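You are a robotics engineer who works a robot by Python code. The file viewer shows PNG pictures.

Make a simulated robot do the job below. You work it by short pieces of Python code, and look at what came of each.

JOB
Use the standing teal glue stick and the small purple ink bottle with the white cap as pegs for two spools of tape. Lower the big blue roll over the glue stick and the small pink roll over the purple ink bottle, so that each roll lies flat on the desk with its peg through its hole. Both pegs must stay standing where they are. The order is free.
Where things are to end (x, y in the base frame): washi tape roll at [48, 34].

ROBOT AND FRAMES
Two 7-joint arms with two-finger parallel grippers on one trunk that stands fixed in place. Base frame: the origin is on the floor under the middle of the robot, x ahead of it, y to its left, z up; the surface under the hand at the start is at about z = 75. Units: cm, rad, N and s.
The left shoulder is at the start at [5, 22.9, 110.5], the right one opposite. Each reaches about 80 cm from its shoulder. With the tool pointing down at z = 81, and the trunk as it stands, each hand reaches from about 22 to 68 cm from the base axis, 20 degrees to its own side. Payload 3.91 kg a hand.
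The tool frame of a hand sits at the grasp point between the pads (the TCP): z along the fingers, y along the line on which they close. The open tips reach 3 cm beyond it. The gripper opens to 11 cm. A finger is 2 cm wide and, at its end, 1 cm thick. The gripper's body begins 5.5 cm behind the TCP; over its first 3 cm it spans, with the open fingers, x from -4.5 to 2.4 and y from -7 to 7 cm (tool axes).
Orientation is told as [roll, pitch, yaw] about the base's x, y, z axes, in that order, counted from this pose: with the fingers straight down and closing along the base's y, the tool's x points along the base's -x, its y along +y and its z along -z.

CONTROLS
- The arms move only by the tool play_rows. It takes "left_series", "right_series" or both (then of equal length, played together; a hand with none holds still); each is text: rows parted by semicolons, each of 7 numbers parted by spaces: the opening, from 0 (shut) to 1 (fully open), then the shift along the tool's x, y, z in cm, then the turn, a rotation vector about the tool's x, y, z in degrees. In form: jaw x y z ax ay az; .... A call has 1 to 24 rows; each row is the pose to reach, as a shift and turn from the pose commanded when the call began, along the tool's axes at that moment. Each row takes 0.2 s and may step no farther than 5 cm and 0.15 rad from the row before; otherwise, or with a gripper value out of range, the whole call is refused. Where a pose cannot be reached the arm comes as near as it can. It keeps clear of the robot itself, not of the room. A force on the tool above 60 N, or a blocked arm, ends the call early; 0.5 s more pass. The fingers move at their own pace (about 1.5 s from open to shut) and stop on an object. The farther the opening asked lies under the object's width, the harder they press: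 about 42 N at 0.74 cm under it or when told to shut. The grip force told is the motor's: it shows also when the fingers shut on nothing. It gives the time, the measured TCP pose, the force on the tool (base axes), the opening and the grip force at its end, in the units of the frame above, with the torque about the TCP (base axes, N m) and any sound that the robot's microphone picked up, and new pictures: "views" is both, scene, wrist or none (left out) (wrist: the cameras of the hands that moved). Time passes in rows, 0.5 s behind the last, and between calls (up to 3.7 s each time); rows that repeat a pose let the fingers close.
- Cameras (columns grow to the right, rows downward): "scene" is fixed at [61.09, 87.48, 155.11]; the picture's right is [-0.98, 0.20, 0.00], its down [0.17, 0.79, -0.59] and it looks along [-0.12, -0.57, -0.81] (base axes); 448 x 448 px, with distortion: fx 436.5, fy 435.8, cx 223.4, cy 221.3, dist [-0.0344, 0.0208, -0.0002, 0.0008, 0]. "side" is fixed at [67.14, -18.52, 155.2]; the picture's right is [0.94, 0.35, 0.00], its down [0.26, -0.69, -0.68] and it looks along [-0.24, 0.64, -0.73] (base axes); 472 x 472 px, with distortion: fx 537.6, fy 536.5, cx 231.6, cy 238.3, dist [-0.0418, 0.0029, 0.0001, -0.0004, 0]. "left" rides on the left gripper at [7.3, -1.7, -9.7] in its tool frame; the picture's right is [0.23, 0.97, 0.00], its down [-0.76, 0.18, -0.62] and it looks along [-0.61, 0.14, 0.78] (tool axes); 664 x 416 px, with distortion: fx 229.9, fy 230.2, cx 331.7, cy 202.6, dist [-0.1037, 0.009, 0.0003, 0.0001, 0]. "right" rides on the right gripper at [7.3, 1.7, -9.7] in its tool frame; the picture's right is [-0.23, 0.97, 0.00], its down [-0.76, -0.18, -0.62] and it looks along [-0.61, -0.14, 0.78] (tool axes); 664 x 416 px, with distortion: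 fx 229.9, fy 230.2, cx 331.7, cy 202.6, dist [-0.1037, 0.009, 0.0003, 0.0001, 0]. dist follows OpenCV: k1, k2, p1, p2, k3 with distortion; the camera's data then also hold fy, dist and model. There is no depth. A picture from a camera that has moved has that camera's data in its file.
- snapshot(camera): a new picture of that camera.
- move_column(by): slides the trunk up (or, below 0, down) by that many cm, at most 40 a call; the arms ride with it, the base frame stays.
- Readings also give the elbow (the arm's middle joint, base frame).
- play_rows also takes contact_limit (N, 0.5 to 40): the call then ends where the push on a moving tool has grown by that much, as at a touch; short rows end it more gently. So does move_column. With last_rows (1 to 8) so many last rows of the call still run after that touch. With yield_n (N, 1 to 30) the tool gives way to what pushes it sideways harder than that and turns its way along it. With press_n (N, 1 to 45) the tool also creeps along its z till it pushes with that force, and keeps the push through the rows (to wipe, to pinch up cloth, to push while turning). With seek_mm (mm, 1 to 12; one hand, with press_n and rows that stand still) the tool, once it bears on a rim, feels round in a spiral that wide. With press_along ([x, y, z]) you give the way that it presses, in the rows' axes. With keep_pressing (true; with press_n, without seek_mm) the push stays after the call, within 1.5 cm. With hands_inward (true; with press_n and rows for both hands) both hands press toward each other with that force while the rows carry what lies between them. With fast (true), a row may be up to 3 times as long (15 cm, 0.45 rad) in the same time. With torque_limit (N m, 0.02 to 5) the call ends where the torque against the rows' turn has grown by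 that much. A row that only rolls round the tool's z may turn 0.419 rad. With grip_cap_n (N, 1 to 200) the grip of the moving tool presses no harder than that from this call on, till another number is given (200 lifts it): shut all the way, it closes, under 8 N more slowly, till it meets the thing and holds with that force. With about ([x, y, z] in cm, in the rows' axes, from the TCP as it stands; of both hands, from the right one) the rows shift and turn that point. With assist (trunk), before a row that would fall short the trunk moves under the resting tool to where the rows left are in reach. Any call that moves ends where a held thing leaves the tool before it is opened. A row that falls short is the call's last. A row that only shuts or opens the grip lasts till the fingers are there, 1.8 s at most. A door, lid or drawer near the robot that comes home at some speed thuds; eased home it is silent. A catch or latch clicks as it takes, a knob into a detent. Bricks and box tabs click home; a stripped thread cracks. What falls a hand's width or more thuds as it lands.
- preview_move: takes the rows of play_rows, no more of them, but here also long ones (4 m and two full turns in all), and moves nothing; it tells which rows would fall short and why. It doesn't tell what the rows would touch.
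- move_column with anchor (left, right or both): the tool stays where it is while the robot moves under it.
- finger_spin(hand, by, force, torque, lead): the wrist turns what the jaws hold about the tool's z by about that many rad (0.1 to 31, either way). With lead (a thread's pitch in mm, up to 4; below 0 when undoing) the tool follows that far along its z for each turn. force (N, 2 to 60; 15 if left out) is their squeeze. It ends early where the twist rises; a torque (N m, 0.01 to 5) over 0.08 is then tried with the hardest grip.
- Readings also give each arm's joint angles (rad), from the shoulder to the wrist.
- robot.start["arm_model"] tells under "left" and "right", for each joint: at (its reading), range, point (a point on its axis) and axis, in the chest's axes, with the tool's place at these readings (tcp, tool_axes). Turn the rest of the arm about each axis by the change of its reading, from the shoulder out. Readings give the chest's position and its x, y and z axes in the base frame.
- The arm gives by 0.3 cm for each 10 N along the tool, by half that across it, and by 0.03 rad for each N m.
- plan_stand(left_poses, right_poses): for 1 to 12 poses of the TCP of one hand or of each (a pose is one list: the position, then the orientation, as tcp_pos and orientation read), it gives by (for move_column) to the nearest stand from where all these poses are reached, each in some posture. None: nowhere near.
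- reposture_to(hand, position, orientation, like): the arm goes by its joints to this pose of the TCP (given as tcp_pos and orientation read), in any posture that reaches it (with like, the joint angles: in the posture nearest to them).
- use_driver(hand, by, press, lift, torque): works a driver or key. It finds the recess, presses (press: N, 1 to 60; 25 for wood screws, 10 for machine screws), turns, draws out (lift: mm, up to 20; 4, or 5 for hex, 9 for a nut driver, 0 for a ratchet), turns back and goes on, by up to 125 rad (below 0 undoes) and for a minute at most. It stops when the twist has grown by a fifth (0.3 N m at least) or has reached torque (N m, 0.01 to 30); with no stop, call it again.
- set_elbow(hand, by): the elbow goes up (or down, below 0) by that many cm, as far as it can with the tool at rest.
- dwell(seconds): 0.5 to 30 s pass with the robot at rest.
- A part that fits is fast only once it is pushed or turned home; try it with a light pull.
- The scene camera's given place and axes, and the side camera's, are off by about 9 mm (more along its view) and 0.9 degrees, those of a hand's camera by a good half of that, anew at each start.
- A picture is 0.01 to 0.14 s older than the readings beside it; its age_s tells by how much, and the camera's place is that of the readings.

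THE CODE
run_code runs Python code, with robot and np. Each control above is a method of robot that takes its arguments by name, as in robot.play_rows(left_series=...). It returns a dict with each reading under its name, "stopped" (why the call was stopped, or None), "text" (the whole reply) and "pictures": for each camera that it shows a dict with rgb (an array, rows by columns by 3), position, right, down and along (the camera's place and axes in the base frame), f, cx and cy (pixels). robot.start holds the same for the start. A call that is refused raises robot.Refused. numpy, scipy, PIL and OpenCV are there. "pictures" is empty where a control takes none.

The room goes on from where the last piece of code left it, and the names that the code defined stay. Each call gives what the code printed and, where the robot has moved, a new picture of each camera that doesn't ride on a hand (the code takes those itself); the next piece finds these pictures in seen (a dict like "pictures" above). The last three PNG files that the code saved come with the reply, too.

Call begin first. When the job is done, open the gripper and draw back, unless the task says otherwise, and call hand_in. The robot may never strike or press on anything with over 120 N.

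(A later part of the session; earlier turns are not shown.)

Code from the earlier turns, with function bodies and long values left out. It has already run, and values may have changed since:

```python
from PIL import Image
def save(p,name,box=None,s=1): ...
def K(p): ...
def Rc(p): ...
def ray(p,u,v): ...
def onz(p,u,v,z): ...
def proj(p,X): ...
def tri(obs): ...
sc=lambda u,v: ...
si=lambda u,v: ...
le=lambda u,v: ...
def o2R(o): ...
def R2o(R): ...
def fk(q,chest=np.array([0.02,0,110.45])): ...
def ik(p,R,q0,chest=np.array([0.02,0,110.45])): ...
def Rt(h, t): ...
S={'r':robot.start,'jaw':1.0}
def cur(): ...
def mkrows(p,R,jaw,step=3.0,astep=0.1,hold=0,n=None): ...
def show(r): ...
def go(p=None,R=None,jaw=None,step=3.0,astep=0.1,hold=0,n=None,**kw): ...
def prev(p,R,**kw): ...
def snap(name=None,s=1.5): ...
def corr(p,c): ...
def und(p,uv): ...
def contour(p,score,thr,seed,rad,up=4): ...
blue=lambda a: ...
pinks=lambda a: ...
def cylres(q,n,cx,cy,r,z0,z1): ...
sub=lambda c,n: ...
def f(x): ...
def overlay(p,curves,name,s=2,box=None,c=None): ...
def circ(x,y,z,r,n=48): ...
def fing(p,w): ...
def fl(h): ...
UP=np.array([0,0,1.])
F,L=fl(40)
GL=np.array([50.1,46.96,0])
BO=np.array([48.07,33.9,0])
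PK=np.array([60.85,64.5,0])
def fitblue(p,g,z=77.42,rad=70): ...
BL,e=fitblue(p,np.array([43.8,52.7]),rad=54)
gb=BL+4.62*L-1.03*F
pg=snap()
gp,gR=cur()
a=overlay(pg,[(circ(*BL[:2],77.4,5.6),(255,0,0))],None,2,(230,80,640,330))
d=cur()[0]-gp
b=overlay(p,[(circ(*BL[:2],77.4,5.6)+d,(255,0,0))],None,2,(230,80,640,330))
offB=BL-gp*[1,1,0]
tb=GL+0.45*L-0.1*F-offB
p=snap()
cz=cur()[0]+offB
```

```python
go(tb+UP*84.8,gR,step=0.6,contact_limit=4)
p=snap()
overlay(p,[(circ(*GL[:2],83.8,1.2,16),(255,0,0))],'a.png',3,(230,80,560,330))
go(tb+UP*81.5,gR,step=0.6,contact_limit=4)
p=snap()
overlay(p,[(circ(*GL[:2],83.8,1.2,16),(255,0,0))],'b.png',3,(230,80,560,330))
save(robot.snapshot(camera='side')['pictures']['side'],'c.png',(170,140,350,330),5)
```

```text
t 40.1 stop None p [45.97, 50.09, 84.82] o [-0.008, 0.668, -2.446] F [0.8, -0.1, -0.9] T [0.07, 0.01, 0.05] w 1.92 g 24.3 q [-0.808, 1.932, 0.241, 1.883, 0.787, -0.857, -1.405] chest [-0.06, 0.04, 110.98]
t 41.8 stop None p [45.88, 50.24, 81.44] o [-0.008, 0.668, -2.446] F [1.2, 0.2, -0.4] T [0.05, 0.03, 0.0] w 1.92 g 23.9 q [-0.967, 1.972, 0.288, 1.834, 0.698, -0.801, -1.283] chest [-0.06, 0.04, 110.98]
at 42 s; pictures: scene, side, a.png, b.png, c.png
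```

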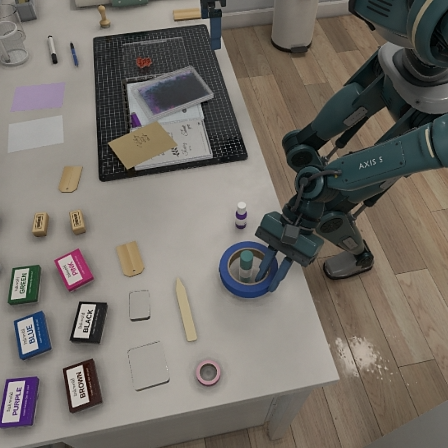

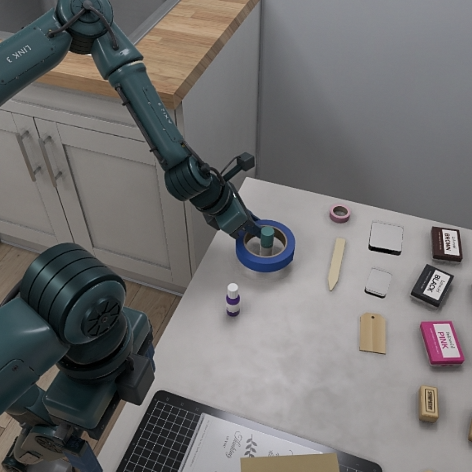

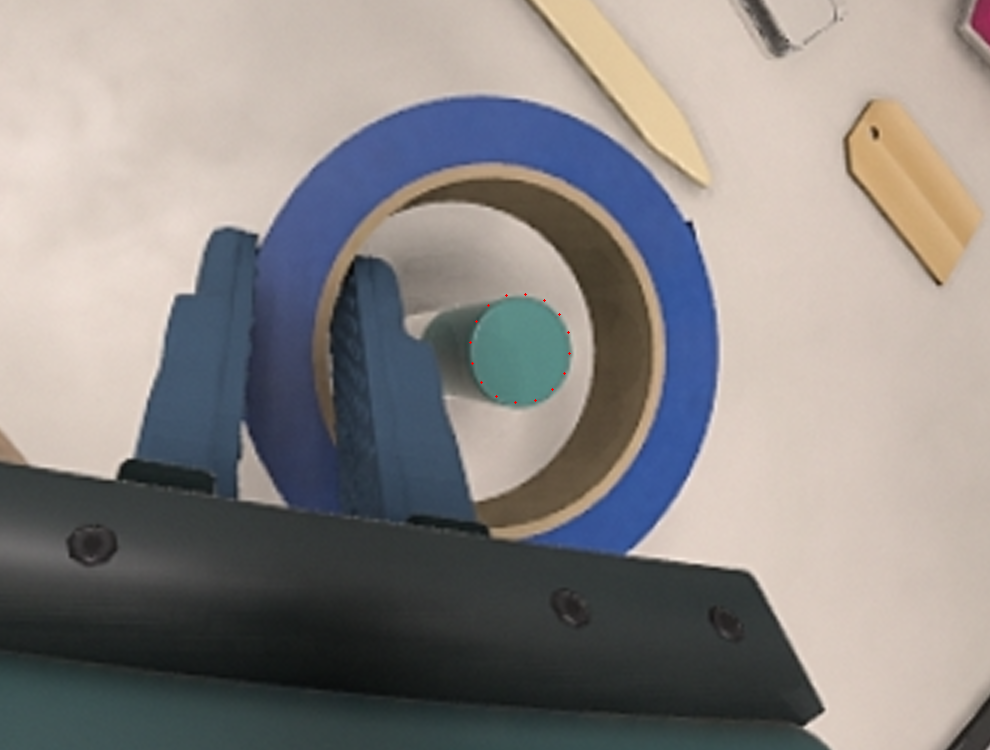

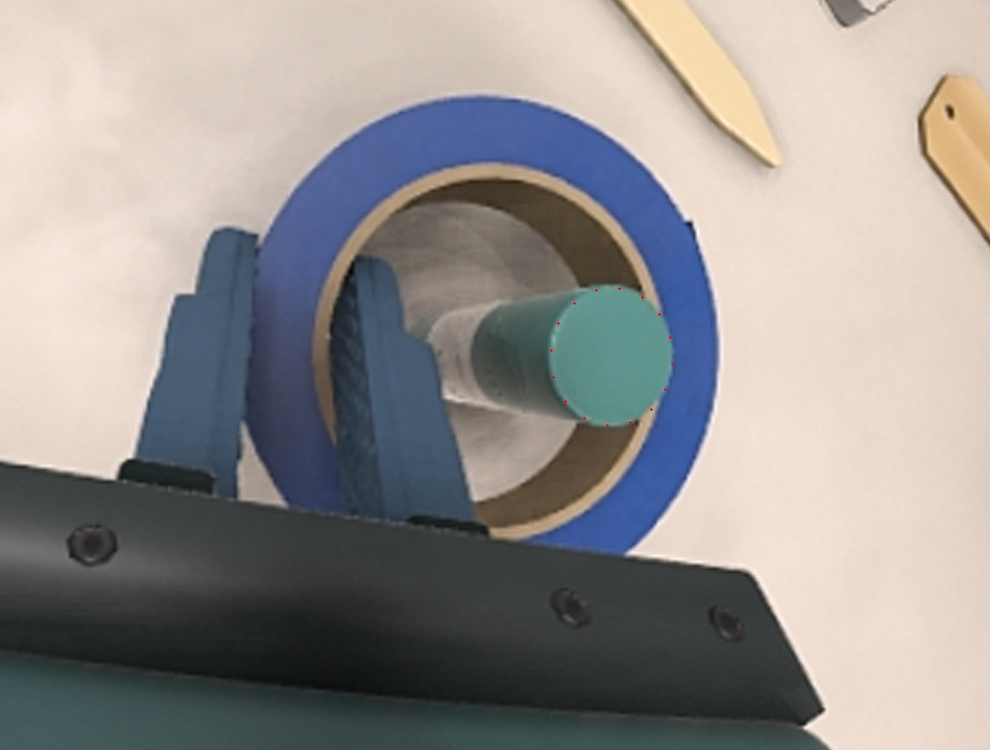

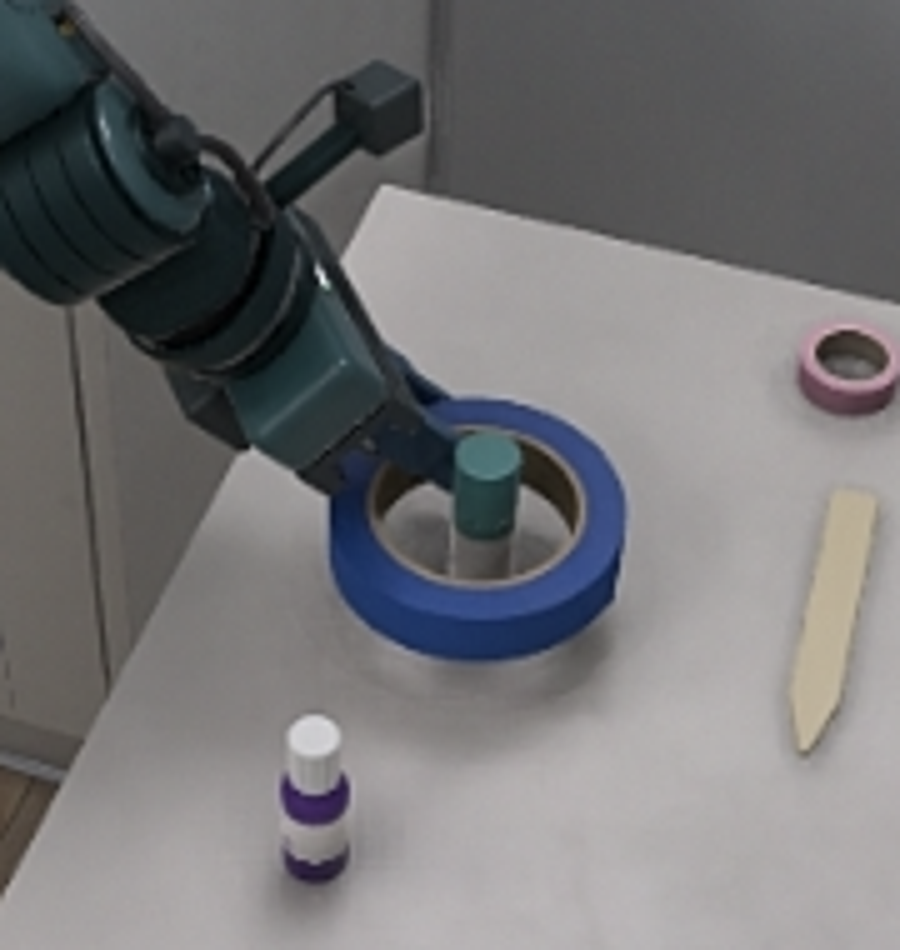

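```python
go(tb+UP*78.9,gR,step=0.6,contact_limit=4)
go(tb+UP*78.1,gR,step=0.12,contact_limit=3)
r=robot.dwell(seconds=0.6);S['r']=r;show(r)
p=snap()
overlay(p,[(circ(*GL[:2],83.8,1.2,16),(255,0,0))],'a.png',3,(230,80,560,330))
```

```text
t 43.3 stop None p [45.92, 50.08, 79.08] o [-0.006, 0.665, -2.451] F [0.0, -0.1, -1.1] T [0.03, 0.01, -0.02] w 1.92 g 24.1 q [-1.059, 2.026, 0.29, 1.794, 0.642, -0.749, -1.18] chest [0.07, 0.0, 110.75]
t 45.6 stop stopped in row 9 (left hand): the force on the tool changed by as much as was asked; the commanded pose now lies on the row's line, as far along as the tool got p [46.17, 50.03, 78.25] o [-0.001, 0.666, -2.446] F [-0.1, 0.2, 0.4] T [-0.08, -0.05, 0.02] w 1.92 g 23.8 q [-1.072, 2.08, 0.244, 1.777, 0.618, -0.709, -1.094] chest [0.08, 0.02, 110.69]
t 46.2 stop None p [46.06, 50.1, 78.34] o [-0.002, 0.665, -2.449] F [-0.5, -0.7, 0.3] T [-0.05, -0.07, 0.01] w 1.92 g 23.8 q [-1.068, 2.077, 0.243, 1.78, 0.614, -0.71, -1.094] chest [0.09, 0.03, 110.7]
at 46 s; pictures: scene, side, a.png
```

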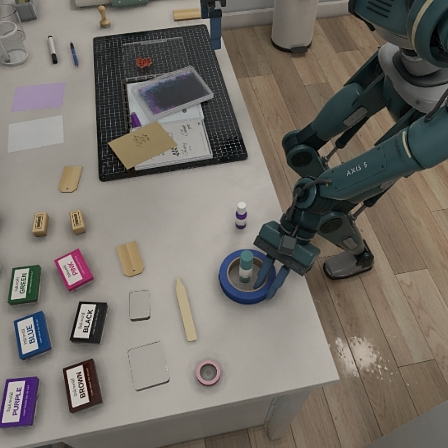

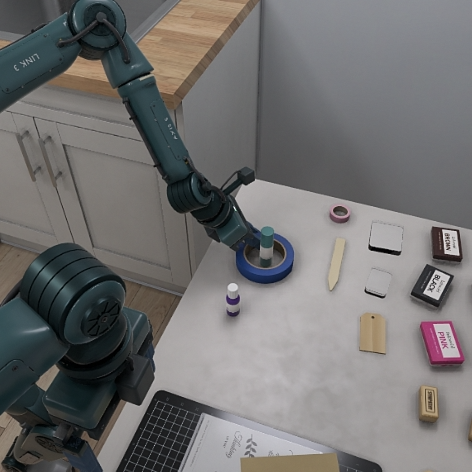

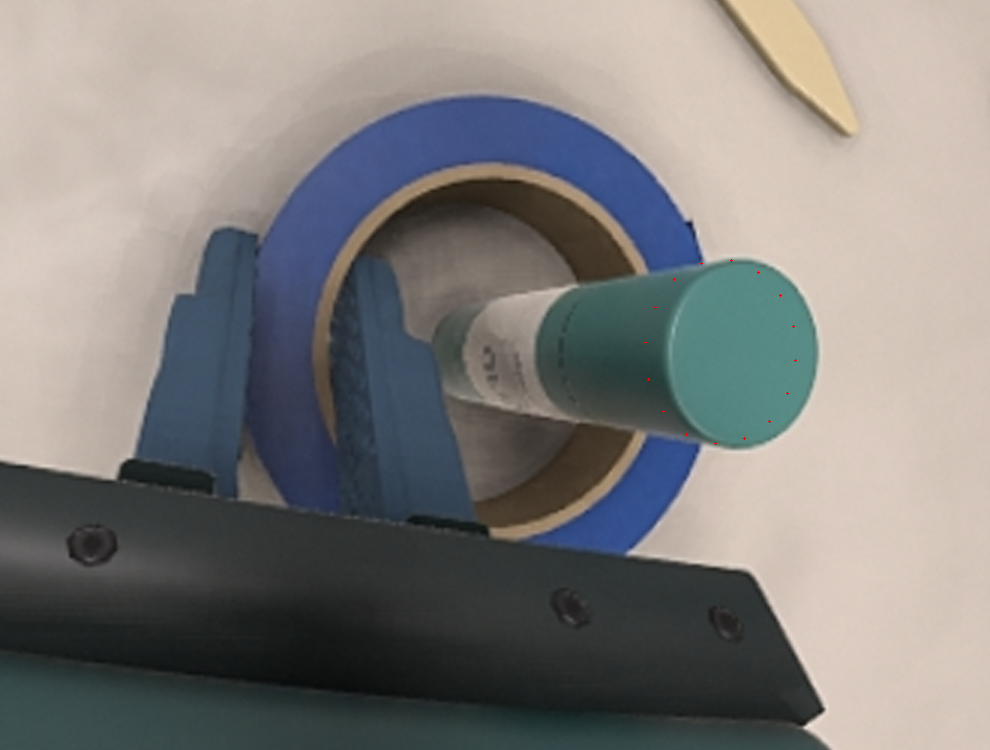

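```python
go(jaw=0.255,hold=3)
p0=snap()
c0,_=cur()
go(c0+UP*3.2+0.1*L,None,step=0.6)
go(c0+UP*12+1.5*L-1.0*F,None,step=1.5)
go([48.5,47,92],Rt(40,38),jaw=0.6,hold=2)
p=snap()
overlay(p0,[(circ(*GL[:2],83.8,1.2,16),(255,0,0))],'a.png',3,(230,80,560,330))
overlay(p,[(circ(*GL[:2],83.8,1.2,16),(255,0,0)),(circ(*GL[:2],75,1.2,16),(0,255,0)),(circ(*PK[:2],76.5,2.15,24),(255,0,0))],'b.png',2)
```

```text
t 47.4 stop None p [46.07, 50.15, 78.33] o [-0.002, 0.665, -2.449] F [0.5, 0.1, 1.0] T [-0.01, -0.02, 0.0] w 2.83 g 0.1 q [-1.068, 2.077, 0.241, 1.778, 0.614, -0.709, -1.094] chest [0.09, 0.03, 110.7]
t 49.0 stop None p [46.07, 50.16, 81.45] o [-0.002, 0.665, -2.449] F [0.0, -0.5, 0.1] T [-0.01, 0.0, -0.02] w 2.83 g 0.0 q [-0.906, 2.063, 0.159, 1.834, 0.7, -0.726, -1.187] chest [0.09, 0.03, 110.7]
t 50.8 stop None p [44.19, 50.6, 90.28] o [-0.002, 0.665, -2.449] F [0.3, 0.0, -0.2] T [0.01, 0.0, 0.0] w 2.83 g 0.1 q [-0.398, 2.082, -0.138, 1.981, 0.948, -0.759, -1.429] chest [0.09, 0.03, 110.71]
t 51.7 stop None p [48.63, 47.08, 92.0] o [-0.003, 0.664, -2.437] F [-0.4, 0.5, 0.2] T [0.0, -0.06, -0.01] w 6.59 g 0.0 q [-0.6, 2.215, 0.105, 1.902, 1.084, -0.798, -1.4] chest [0.09, 0.03, 110.71]
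at 52 s; pictures: scene, side, a.png, b.png
```

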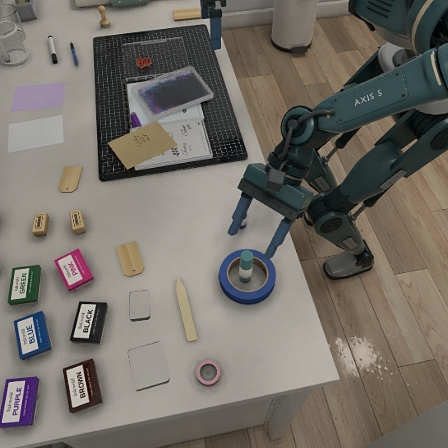

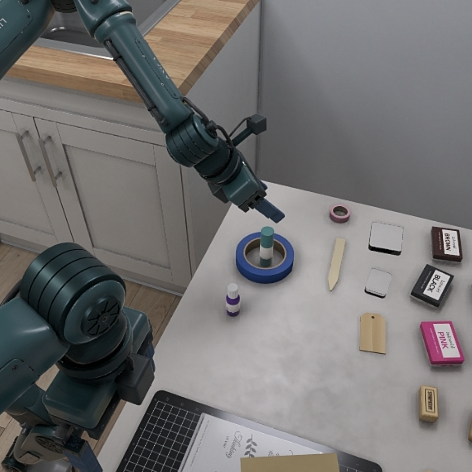

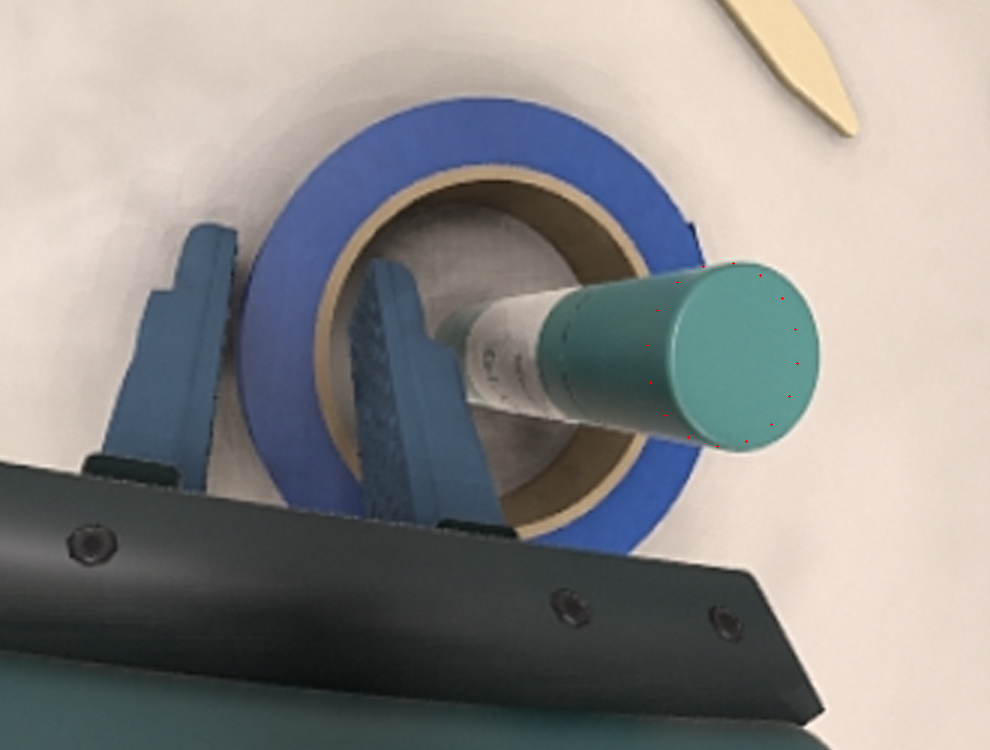

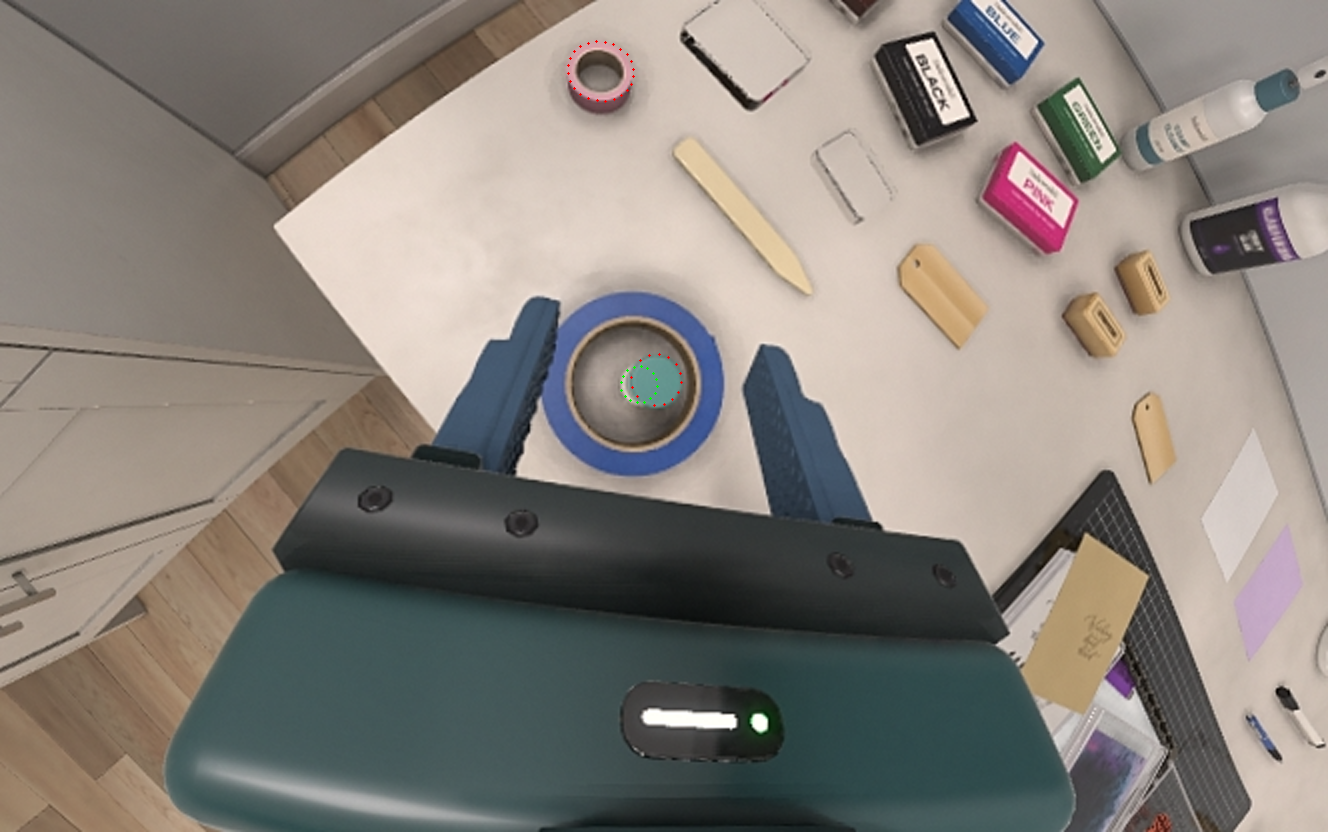

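```python
F,L=fl(42)
gk=PK-1.06*F
go(gk+UP*91,Rt(42,38),jaw=0.62,step=2.5)
prev(gk+UP*78,Rt(42,38),step=1)
go(gk+UP*82,Rt(42,38),step=1.2,hold=1)
p=snap()
overlay(p,fing(p,S['r']['left_grip_width'])+[(circ(*PK[:2],76.5,2.15,24),(255,0,0))],'a.png',2)
```

```text
t 54.1 stop None p [60.14, 63.8, 91.08] o [-0.002, 0.663, -2.413] F [0.0, -0.4, 1.3] T [-0.03, -0.01, -0.01] w 6.84 g 0.0 q [-1.166, 2.374, 0.197, 0.853, 2.189, -0.504, -2.503] chest [-0.09, 0.12, 110.95]
left hand would fall short: row 1, 2, 3, 4, 5, 6, 7, 8, 9, 10, 11, 12, 13, 14 (row 1: joint 1 at its end (1 is at the shoulder); short by 0.4 cm and 0.0 rad; another posture of the arm reaches the last pose; with assist the robot looks for a place from which the rows are in reach)
t 54.8 stop None p [60.15, 63.61, 90.47] o [0.0, 0.664, -2.412] F [-1.8, 0.5, 0.8] T [0.0, -0.01, 0.0] w 6.84 g 0.1 q [-1.157, 2.447, 0.023, 0.862, 2.449, -0.436, -2.608] chest [0.01, 0.02, 110.78]
at 55 s; pictures: scene, side, a.png
```

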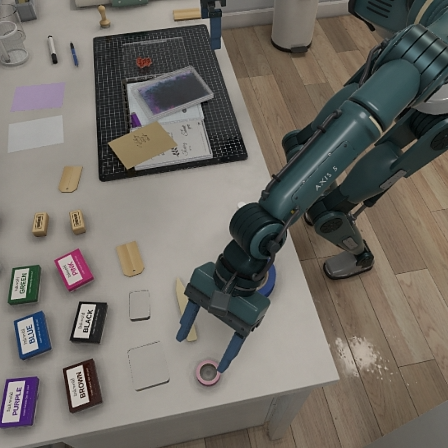

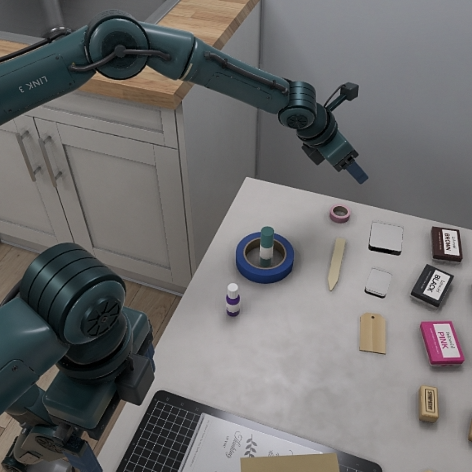

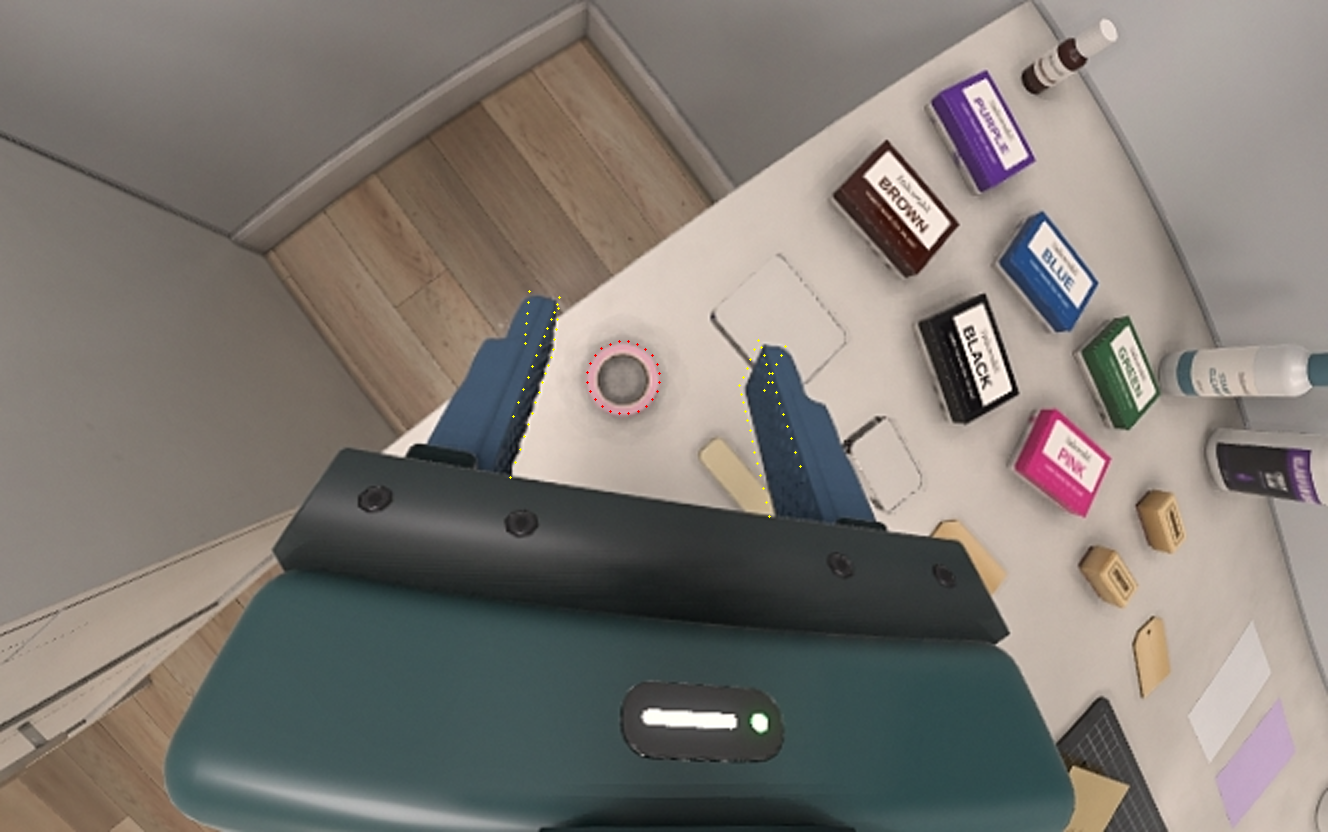

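```python
print(S['r']['text'])
r=robot.set_elbow(hand='left',by=-12);S['r']=r;print(r['text'])
prev(gk+UP*78,Rt(42,38),step=1)
```

```text
clock: 54.8
left_tcp_pos: [60.15, 63.61, 90.47]
left_orientation: [0.0, 0.664, -2.412]
left_contact_force: [-1.8, 0.5, 0.8]
left_torque: [0.0, -0.01, 0.0]
left_grip_width: 6.84
left_grasp_force: 0.1
left_joint angles: [-1.157, 2.447, 0.023, 0.862, 2.449, -0.436, -2.608]
left_elbow: [27.61, 42.89, 118.58]
left hand out of reach, approached as far as the arm can: row 1 (row 1: joint 1 at its end (1 is at the shoulder); short by 0.6 cm and 0.0 rad)
right_tcp_pos: [47.66, 0.31, 103.57]
right_orientation: [-0.001, 0.0, -0.002]
right_contact_force: [0.0, 0.4, 0.7]
right_torque: [0.0, 0.01, 0.0]
right_grip_width: 11.02
right_grasp_force: 0.1
right_joint angles: [1.765, 0.178, -1.464, 1.353, -1.412, 1.747, -1.943]
right_elbow: [35.26, -26.5, 117.06]
left joints allow a turn about the tool's z of: [0.524, -5.585]
trunk travel left (down, up): [-32.8, 17.5]
chest position: [0.01, 0.02, 110.78]
chest axes: [[1.0, 0.0, 0.0003], [0.0, 1.0, -0.0002], [-0.0003, 0.0002, 1.0]]
clock: 55.2
left_tcp_pos: [60.16, 63.59, 90.44]
left_orientation: [-0.002, 0.664, -2.41]
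left_contact_force: [-0.9, 0.3, -0.3]
left_torque: [-0.03, 0.0, -0.01]
left_grip_width: 6.84
left_grasp_force: 0.0
left_joint angles: [-1.157, 2.447, 0.024, 0.862, 2.445, -0.438, -2.606]
left_elbow: [27.61, 42.89, 118.58]
left hand out of reach, approached as far as the arm can: row 1
right_tcp_pos: [47.67, 0.3, 103.53]
right_orientation: [-0.001, 0.0, -0.002]
right_contact_force: [0.1, 0.1, -0.2]
right_torque: [0.02, 0.03, 0.0]
right_grip_width: 11.02
right_grasp_force: 0.1
right_joint angles: [1.765, 0.178, -1.466, 1.353, -1.412, 1.747, -1.943]
right_elbow: [35.26, -26.5, 117.06]
trunk travel left (down, up): [-32.8, 17.5]
chest position: [0.03, 0.0, 110.78]
chest axes: [[1.0, 0.0, 0.0], [0.0, 1.0, 0.0], [0.0, 0.0, 1.0]]
left hand would fall short: row 1, 2, 3, 4, 5, 6, 7, 8, 9, 10, 11, 12, 13 (row 1: joint 1 at its end (1 is at the shoulder); short by 0.8 cm and 0.0 rad; another posture of the arm reaches the last pose; with assist the robot looks for a place from which the rows are in reach)
at 55 s; pictures: scene, side
```

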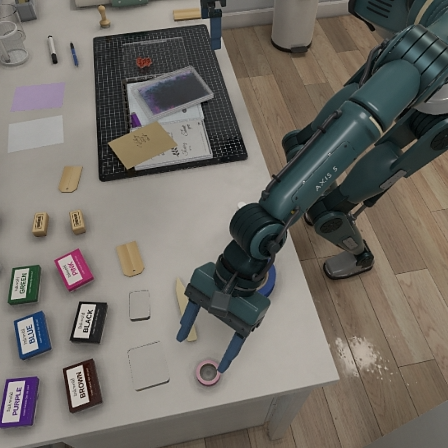

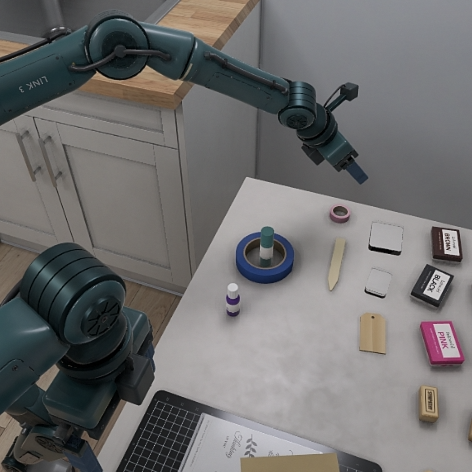

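```python
tp=np.array([57,61.5,96.])
prev(tp,Rt(42,38),step=2)
go(tp,Rt(42,38),step=2)
print(S['r']['left_elbow'])
r=robot.set_elbow(hand='left',by=-14);S['r']=r;show(r);print(r['left_elbow'])
prev(gk+UP*78,Rt(42,38),step=1)
```

```text
every row is in reach
t 56.5 stop None p [56.86, 61.54, 96.12] o [-0.002, 0.664, -2.412] F [0.1, -0.6, 0.2] T [0.0, 0.0, 0.02] w 6.84 g 0.0 q [-0.833, 2.419, -0.066, 1.173, 2.133, -0.461, -2.36] chest [0.04, -0.01, 110.76]
[23.45, 43.52, 124.61]
t 58.3 stop None p [56.83, 61.59, 96.11] o [-0.002, 0.664, -2.412] F [0.1, -0.1, -0.3] T [0.01, 0.0, 0.03] w 6.84 g 0.0 q [-1.107, 2.014, 0.857, 1.171, 1.353, -0.909, -2.244] chest [0.03, -0.01, 110.71]
[18.71, 50.38, 116.16]
left hand would fall short: row 10, 11, 12, 13, 14, 15, 16, 17, 18, 19 (row 10: joint 1 at its end (1 is at the shoulder); short by 0.6 cm and 0.0 rad; another posture of the arm reaches the last pose; with assist the robot looks for a place from which the rows are in reach)
at 58 s; pictures: scene, side
```

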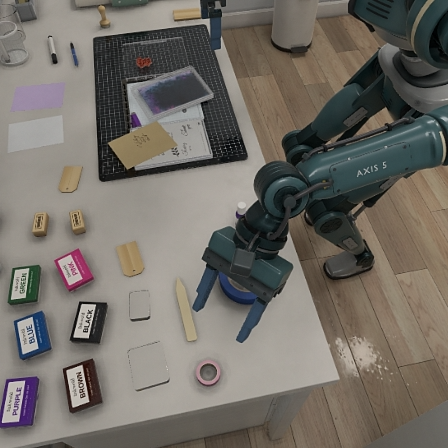

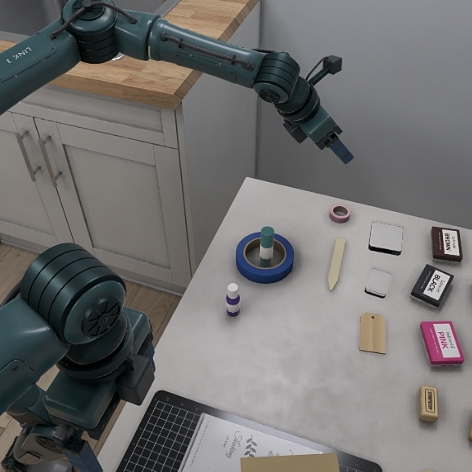

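```python
qn=np.array(S['r']['left_joint angles']);ch=np.array(S['r']['chest position'])
c0,R_=cur()
for like in ([1.0,1.3,-0.9,1.17,0.9,-1.0,-2.3],[0.8,1.5,-0.9,1.17,1.1,-1.0,-2.3]):
    q,e=ik(c0,R_,np.array(like),ch);print(q,e)
    for t in np.linspace(0,1,7):
        P,Rr,pts=fk(qn+(q-qn)*t,ch);print(P,pts[3],pts[5])
```

```text
[ 1.16  1.14 -0.92  1.17  0.88 -1.24 -2.43] 2.8463213446118295e-05
[56.85 61.58 96.19] [ 18.73  50.24 116.1 ] [ 48.18  53.75 111.17]
[ 49.21  71.4  101.14] [ 13.03  52.21 117.14] [ 41.73  60.93 115.12]
[ 42.17  76.87 100.36] [  8.64  53.45 114.97] [ 36.08  65.72 114.49]
[39.32 77.74 95.92] [  7.02  53.89 110.94] [ 33.89  67.38 110.89]
[41.99 74.61 91.66] [  8.71  53.51 106.96] [ 36.2   65.66 107.39]
[48.81 68.72 91.12] [ 13.09  52.33 104.94] [ 41.85  60.85 106.95]
[56.83 61.59 96.11] [ 18.66  50.43 106.15] [ 48.13  53.76 111.08]
[ 1.16  1.14 -0.92  1.17  0.88 -1.24 -2.43] 4.6578935663085524e-05
[56.85 61.58 96.19] [ 18.73  50.24 116.1 ] [ 48.18  53.75 111.17]
[ 49.21  71.4  101.14] [ 13.03  52.21 117.14] [ 41.73  60.93 115.12]
[ 42.17  76.87 100.36] [  8.64  53.45 114.97] [ 36.08  65.72 114.49]
[39.32 77.74 95.92] [  7.02  53.89 110.94] [ 33.89  67.38 110.9 ]
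[41.99 74.61 91.66] [  8.7   53.51 106.96] [ 36.2   65.66 107.39]
[48.81 68.73 91.12] [ 13.09  52.33 104.94] [ 41.85  60.86 106.95]
[56.83 61.59 96.11] [ 18.66  50.43 106.14] [ 48.13  53.76 111.08]
at 58 s; pictures: none, as the robot has not moved
```

```python
tp=np.array([43,60,92.])
prev(tp,Rt(42,38),step=2)
go(tp,Rt(42,38),step=2)
print(S['r']['left_elbow'])
r=robot.set_elbow(hand='left',by=-12);S['r']=r;show(r);print(r['left_elbow'])
prev(gk+UP*78,Rt(42,38),step=1.5)
prev(gk+UP*86,Rt(42,38),step=1.5)
```

```text
every row is in reach
t 60.3 stop None p [43.0, 60.04, 91.96] o [0.0, 0.665, -2.412] F [0.0, -0.5, 0.0] T [0.02, 0.02, 0.01] w 6.84 g 0.1 q [-0.688, 1.436, 0.663, 1.775, 0.929, -1.145, -2.171] chest [0.03, 0.03, 110.71]
[4.46, 53.71, 107.27]
t 62.0 stop None p [43.04, 59.97, 91.91] o [-0.002, 0.663, -2.412] F [0.4, -1.1, -0.8] T [0.01, 0.01, 0.01] w 6.84 g 0.0 q [-0.009, 1.021, 0.393, 1.773, 0.644, -1.475, -2.508] chest [-0.02, 0.0, 110.91]
[6.56, 49.53, 95.24]
every row is in reach
every row is in reach
at 62 s; pictures: scene, side
```

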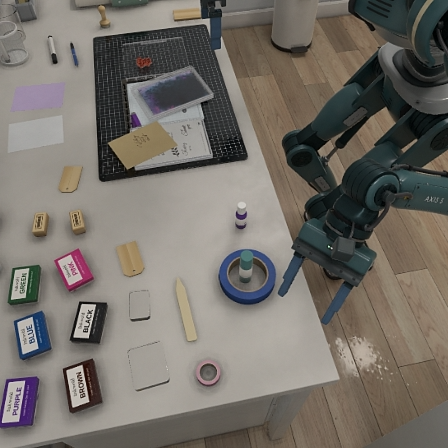

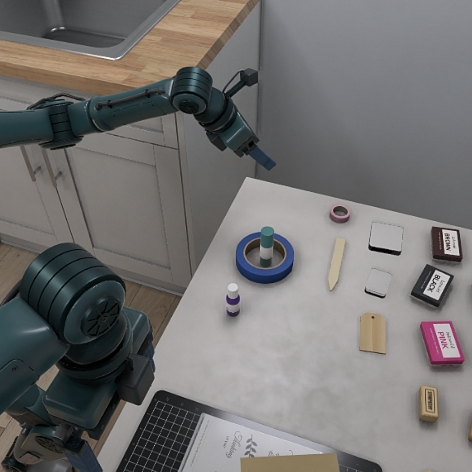

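```python
go(gk+UP*89,Rt(42,38),step=2);print(S['r']['left_elbow'])
go(gk+UP*81.5,Rt(42,38),step=1.0,contact_limit=6);print(S['r']['left_elbow'])
p=snap()
overlay(p,fing(p,S['r']['left_grip_width'])+[(circ(*PK[:2],76.5,2.15,24),(255,0,0))],'a.png',2)
```

```text
t 64.2 stop None p [60.11, 63.77, 88.98] o [-0.003, 0.66, -2.413] F [-0.1, 0.1, 0.0] T [0.03, 0.02, 0.01] w 6.84 g 0.1 q [0.937, 0.787, -0.262, 0.831, 0.433, -1.169, -2.745] chest [0.0, -0.01, 110.86]
[23.98, 44.45, 99.38]
t 67.7 stop None p [60.0, 63.72, 81.61] o [0.007, 0.666, -2.403] F [-0.2, 1.1, 0.5] T [0.02, -0.02, 0.0] w 6.84 g 0.0 q [0.864, 0.737, -0.269, 0.707, 0.428, -0.977, -2.73] chest [-0.02, 0.0, 110.86]
[24.34, 43.12, 97.1]
at 68 s; pictures: scene, side, a.png
```

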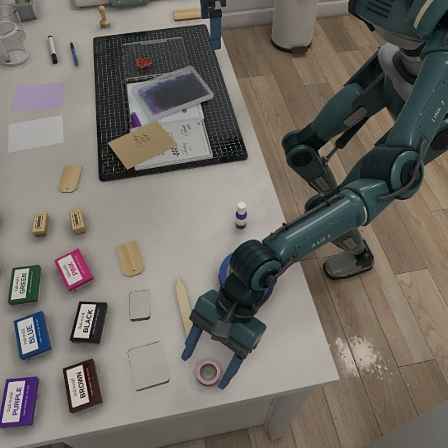

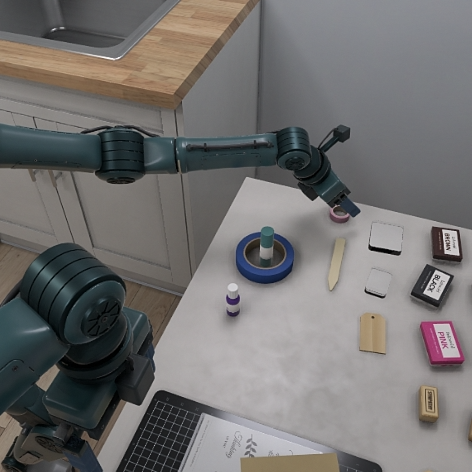

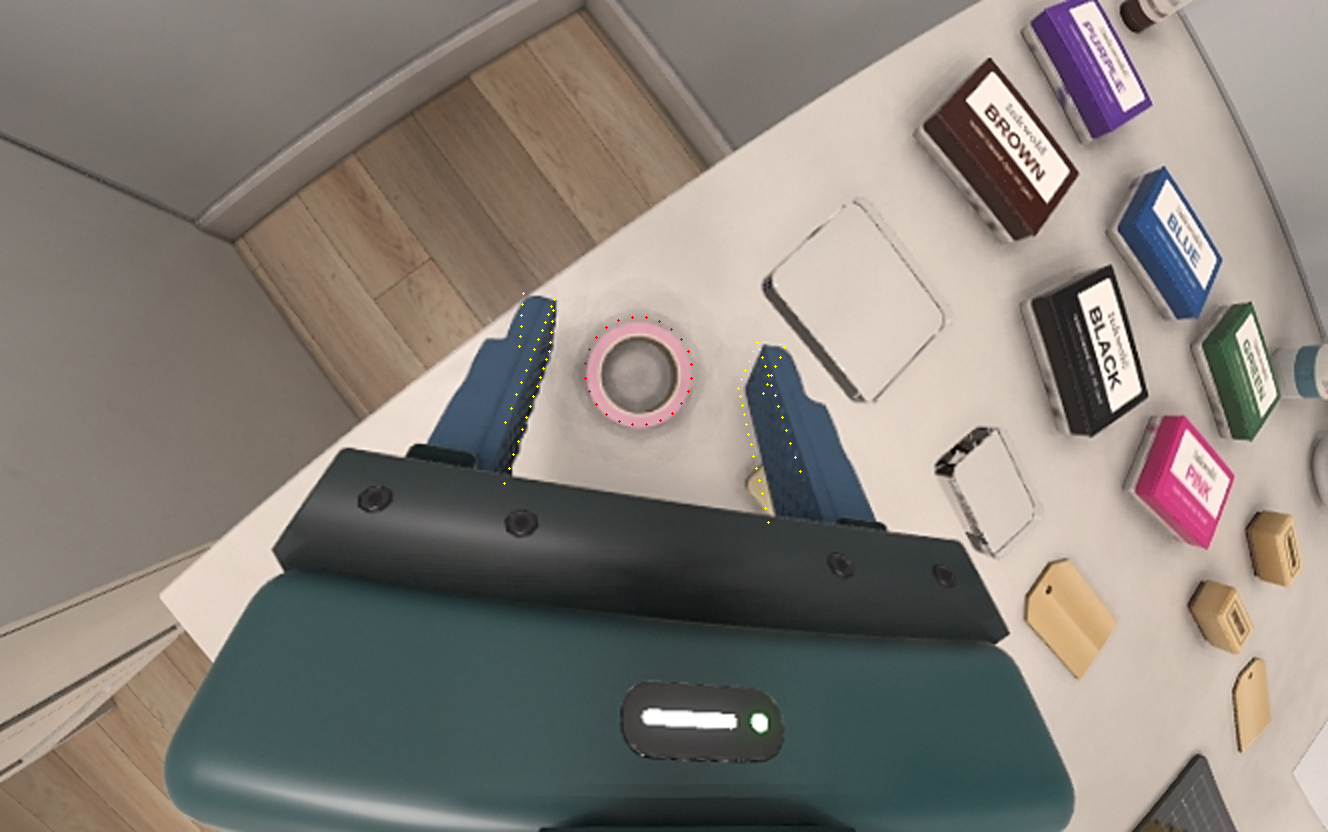

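```python
gk=gk-0.1*F
go(gk+UP*79.0,Rt(42,38),jaw=0.56,step=0.6,contact_limit=4)
go(gk+UP*78.15,Rt(42,38),step=0.15,contact_limit=3)
p=snap()
overlay(p,fing(p,S['r']['left_grip_width'])+[(circ(*PK[:2],76.5,2.15,24),(255,0,0))],'a.png',4,(230,110,450,280))
save(robot.snapshot(camera='side')['pictures']['side'],'b.png',(240,140,400,280),6)
```

```text
t 69.2 stop None p [60.0, 63.82, 78.95] o [-0.001, 0.661, -2.413] F [-0.7, -0.6, 0.1] T [0.0, -0.02, 0.04] w 6.12 g 0.2 q [0.873, 0.707, -0.281, 0.611, 0.421, -0.902, -2.745] chest [-0.02, 0.0, 110.86]
t 70.9 stop None p [60.06, 63.67, 78.18] o [-0.002, 0.662, -2.403] F [-0.5, -0.3, 0.7] T [-0.01, 0.01, -0.01] w 6.12 g 0.0 q [0.878, 0.695, -0.286, 0.583, 0.41, -0.88, -2.733] chest [-0.02, 0.0, 110.86]
at 71 s; pictures: scene, side, a.png, b.png
```

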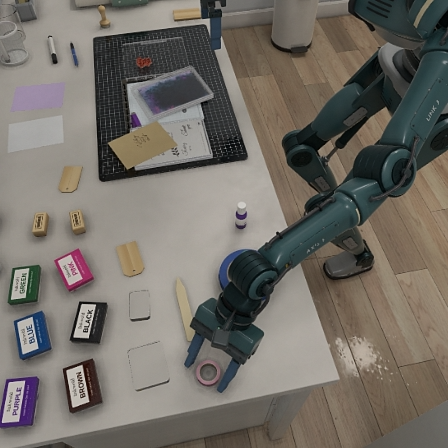

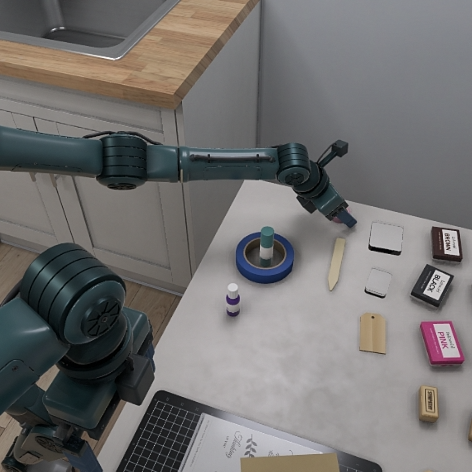

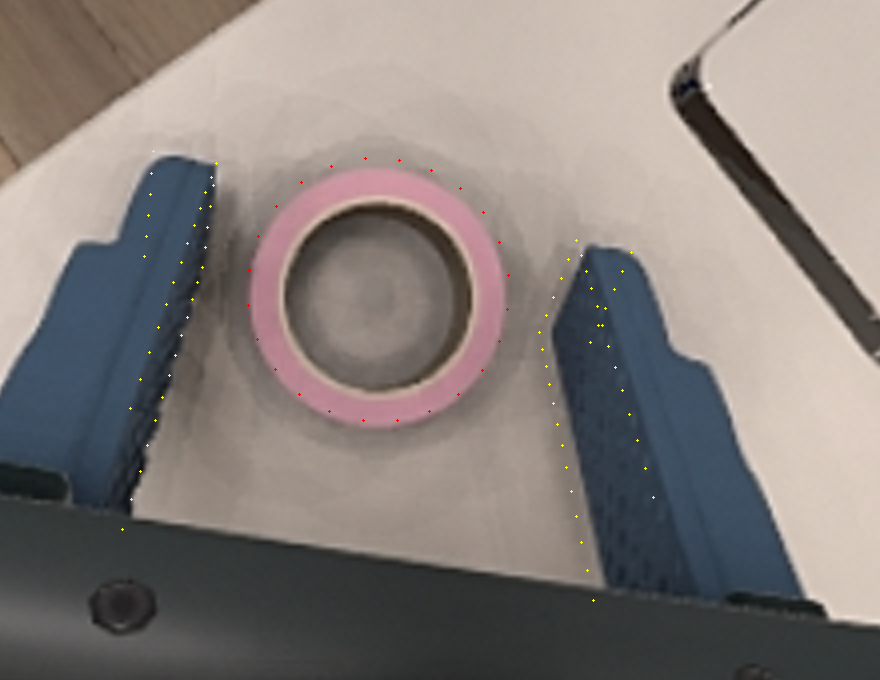

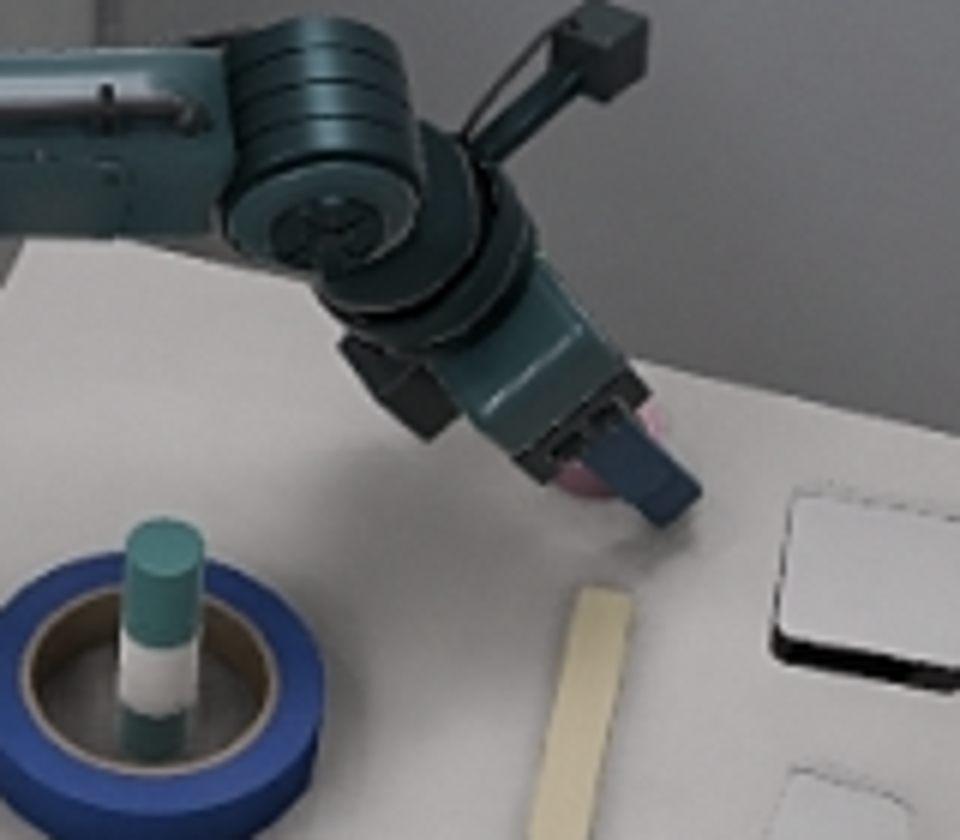

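```python
go(jaw=0.0,hold=4,grip_cap_n=15)
pg=snap();gp,gR=cur()
go(gp+UP*3,None,step=0.5)
p=snap()
a=overlay(pg,[],None,6,(270,135,380,235));b=overlay(p,[],None,6,(270,135,380,235))
Image.fromarray(np.hstack([a,b])).save('a.png')
save(robot.snapshot(camera='scene')['pictures']['scene'],'b.png',(160,290,280,410),7)
```

```text
t 73.7 stop None p [60.18, 63.89, 78.25] o [-0.002, 0.662, -2.403] F [0.6, -0.5, 0.2] T [0.0, 0.0, -0.01] w 4.0 g 12.2 q [0.881, 0.695, -0.288, 0.576, 0.41, -0.876, -2.738] chest [-0.02, 0.0, 110.86]
t 75.3 stop None p [60.14, 63.64, 81.16] o [-0.002, 0.662, -2.403] F [0.1, 0.9, -0.9] T [-0.02, 0.01, 0.0] w 4.0 g 12.3 q [0.869, 0.731, -0.281, 0.689, 0.421, -0.974, -2.719] chest [-0.02, 0.0, 110.86]
at 75 s; pictures: scene, side, a.png, b.png
```

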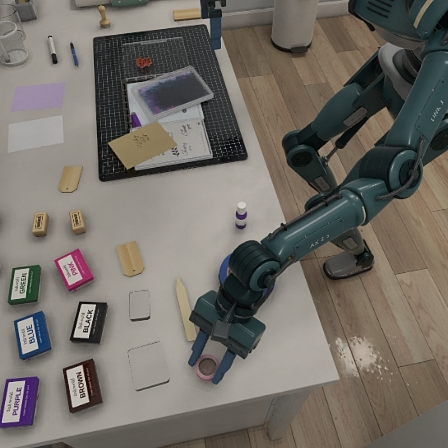

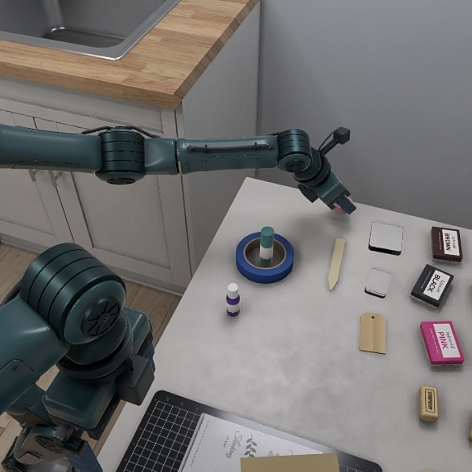

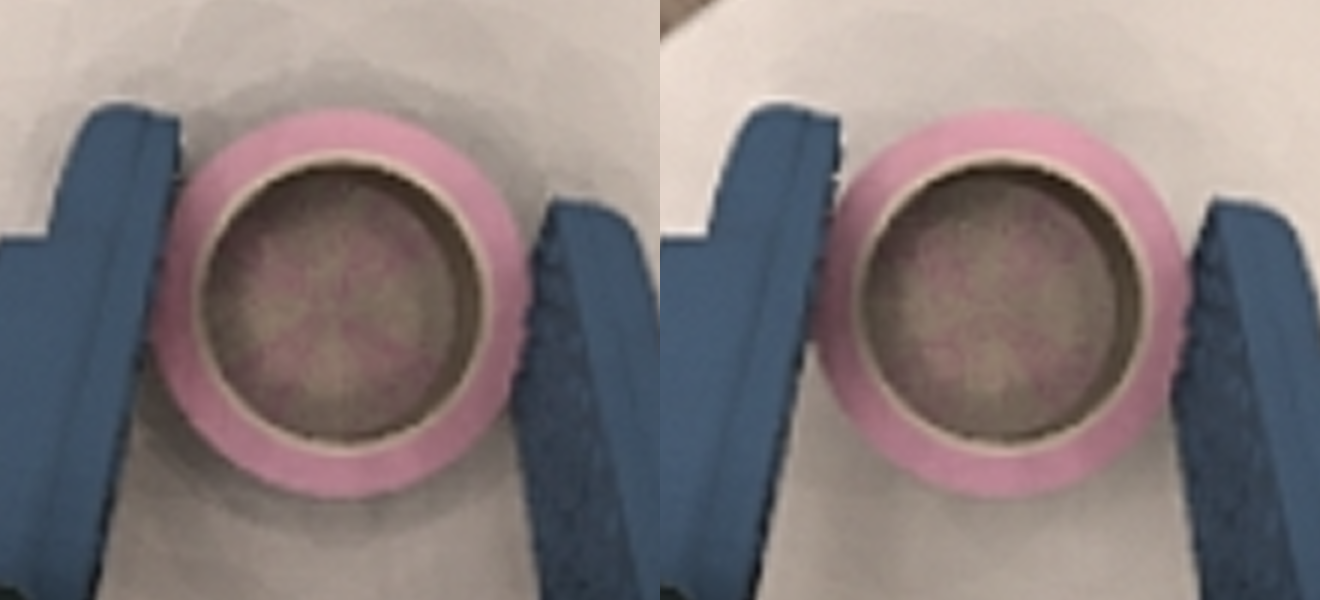

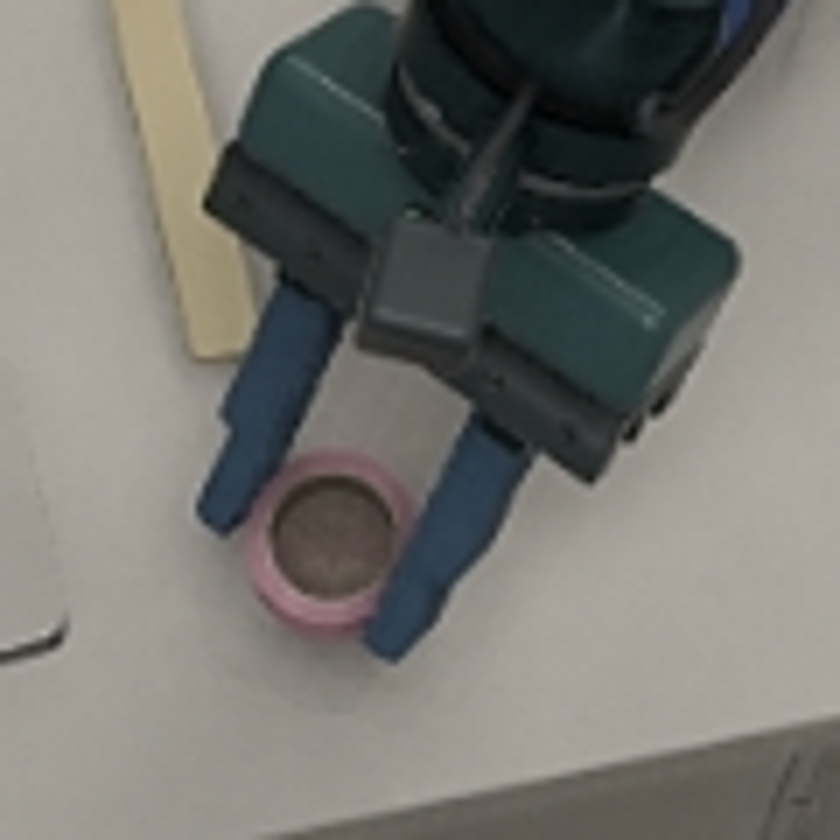

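```python
p1=p
go(gp+UP*13.5,None,step=1.5)
F,L=fl(20)
tk=BO-1.1*F
prev(tk-4*F+UP*91.5,Rt(20,38),step=2)
go(tk-4*F+UP*91.5,Rt(20,38),step=2);print(S['r']['left_elbow'])
prev(tk+UP*78,Rt(20,38),step=1)
p=snap()
overlay(p,[(circ(*BO[:2],81.97,.9,16),(255,0,0)),(circ(*BO[:2],75,1.2,16),(0,255,0))],'a.png',2)
```

```text
t 77.4 stop None p [59.99, 63.98, 91.85] o [-0.002, 0.662, -2.403] F [0.2, 0.2, -0.2] T [0.01, 0.01, 0.0] w 4.0 g 12.0 q [0.984, 0.798, -0.262, 0.855, 0.424, -1.236, -2.749] chest [-0.02, -0.05, 110.72]
every row is in reach
t 81.3 stop None p [43.27, 32.14, 91.44] o [-0.001, 0.672, -2.79] F [0.3, -0.4, -0.6] T [-0.02, 0.0, -0.02] w 4.0 g 12.5 q [0.281, 0.827, -0.209, 2.323, 0.471, -1.777, -2.234] chest [0.03, -0.06, 111.0]
[12.81, 45.5, 91.19]
every row is in reach
at 81 s; pictures: scene, side, a.png
```

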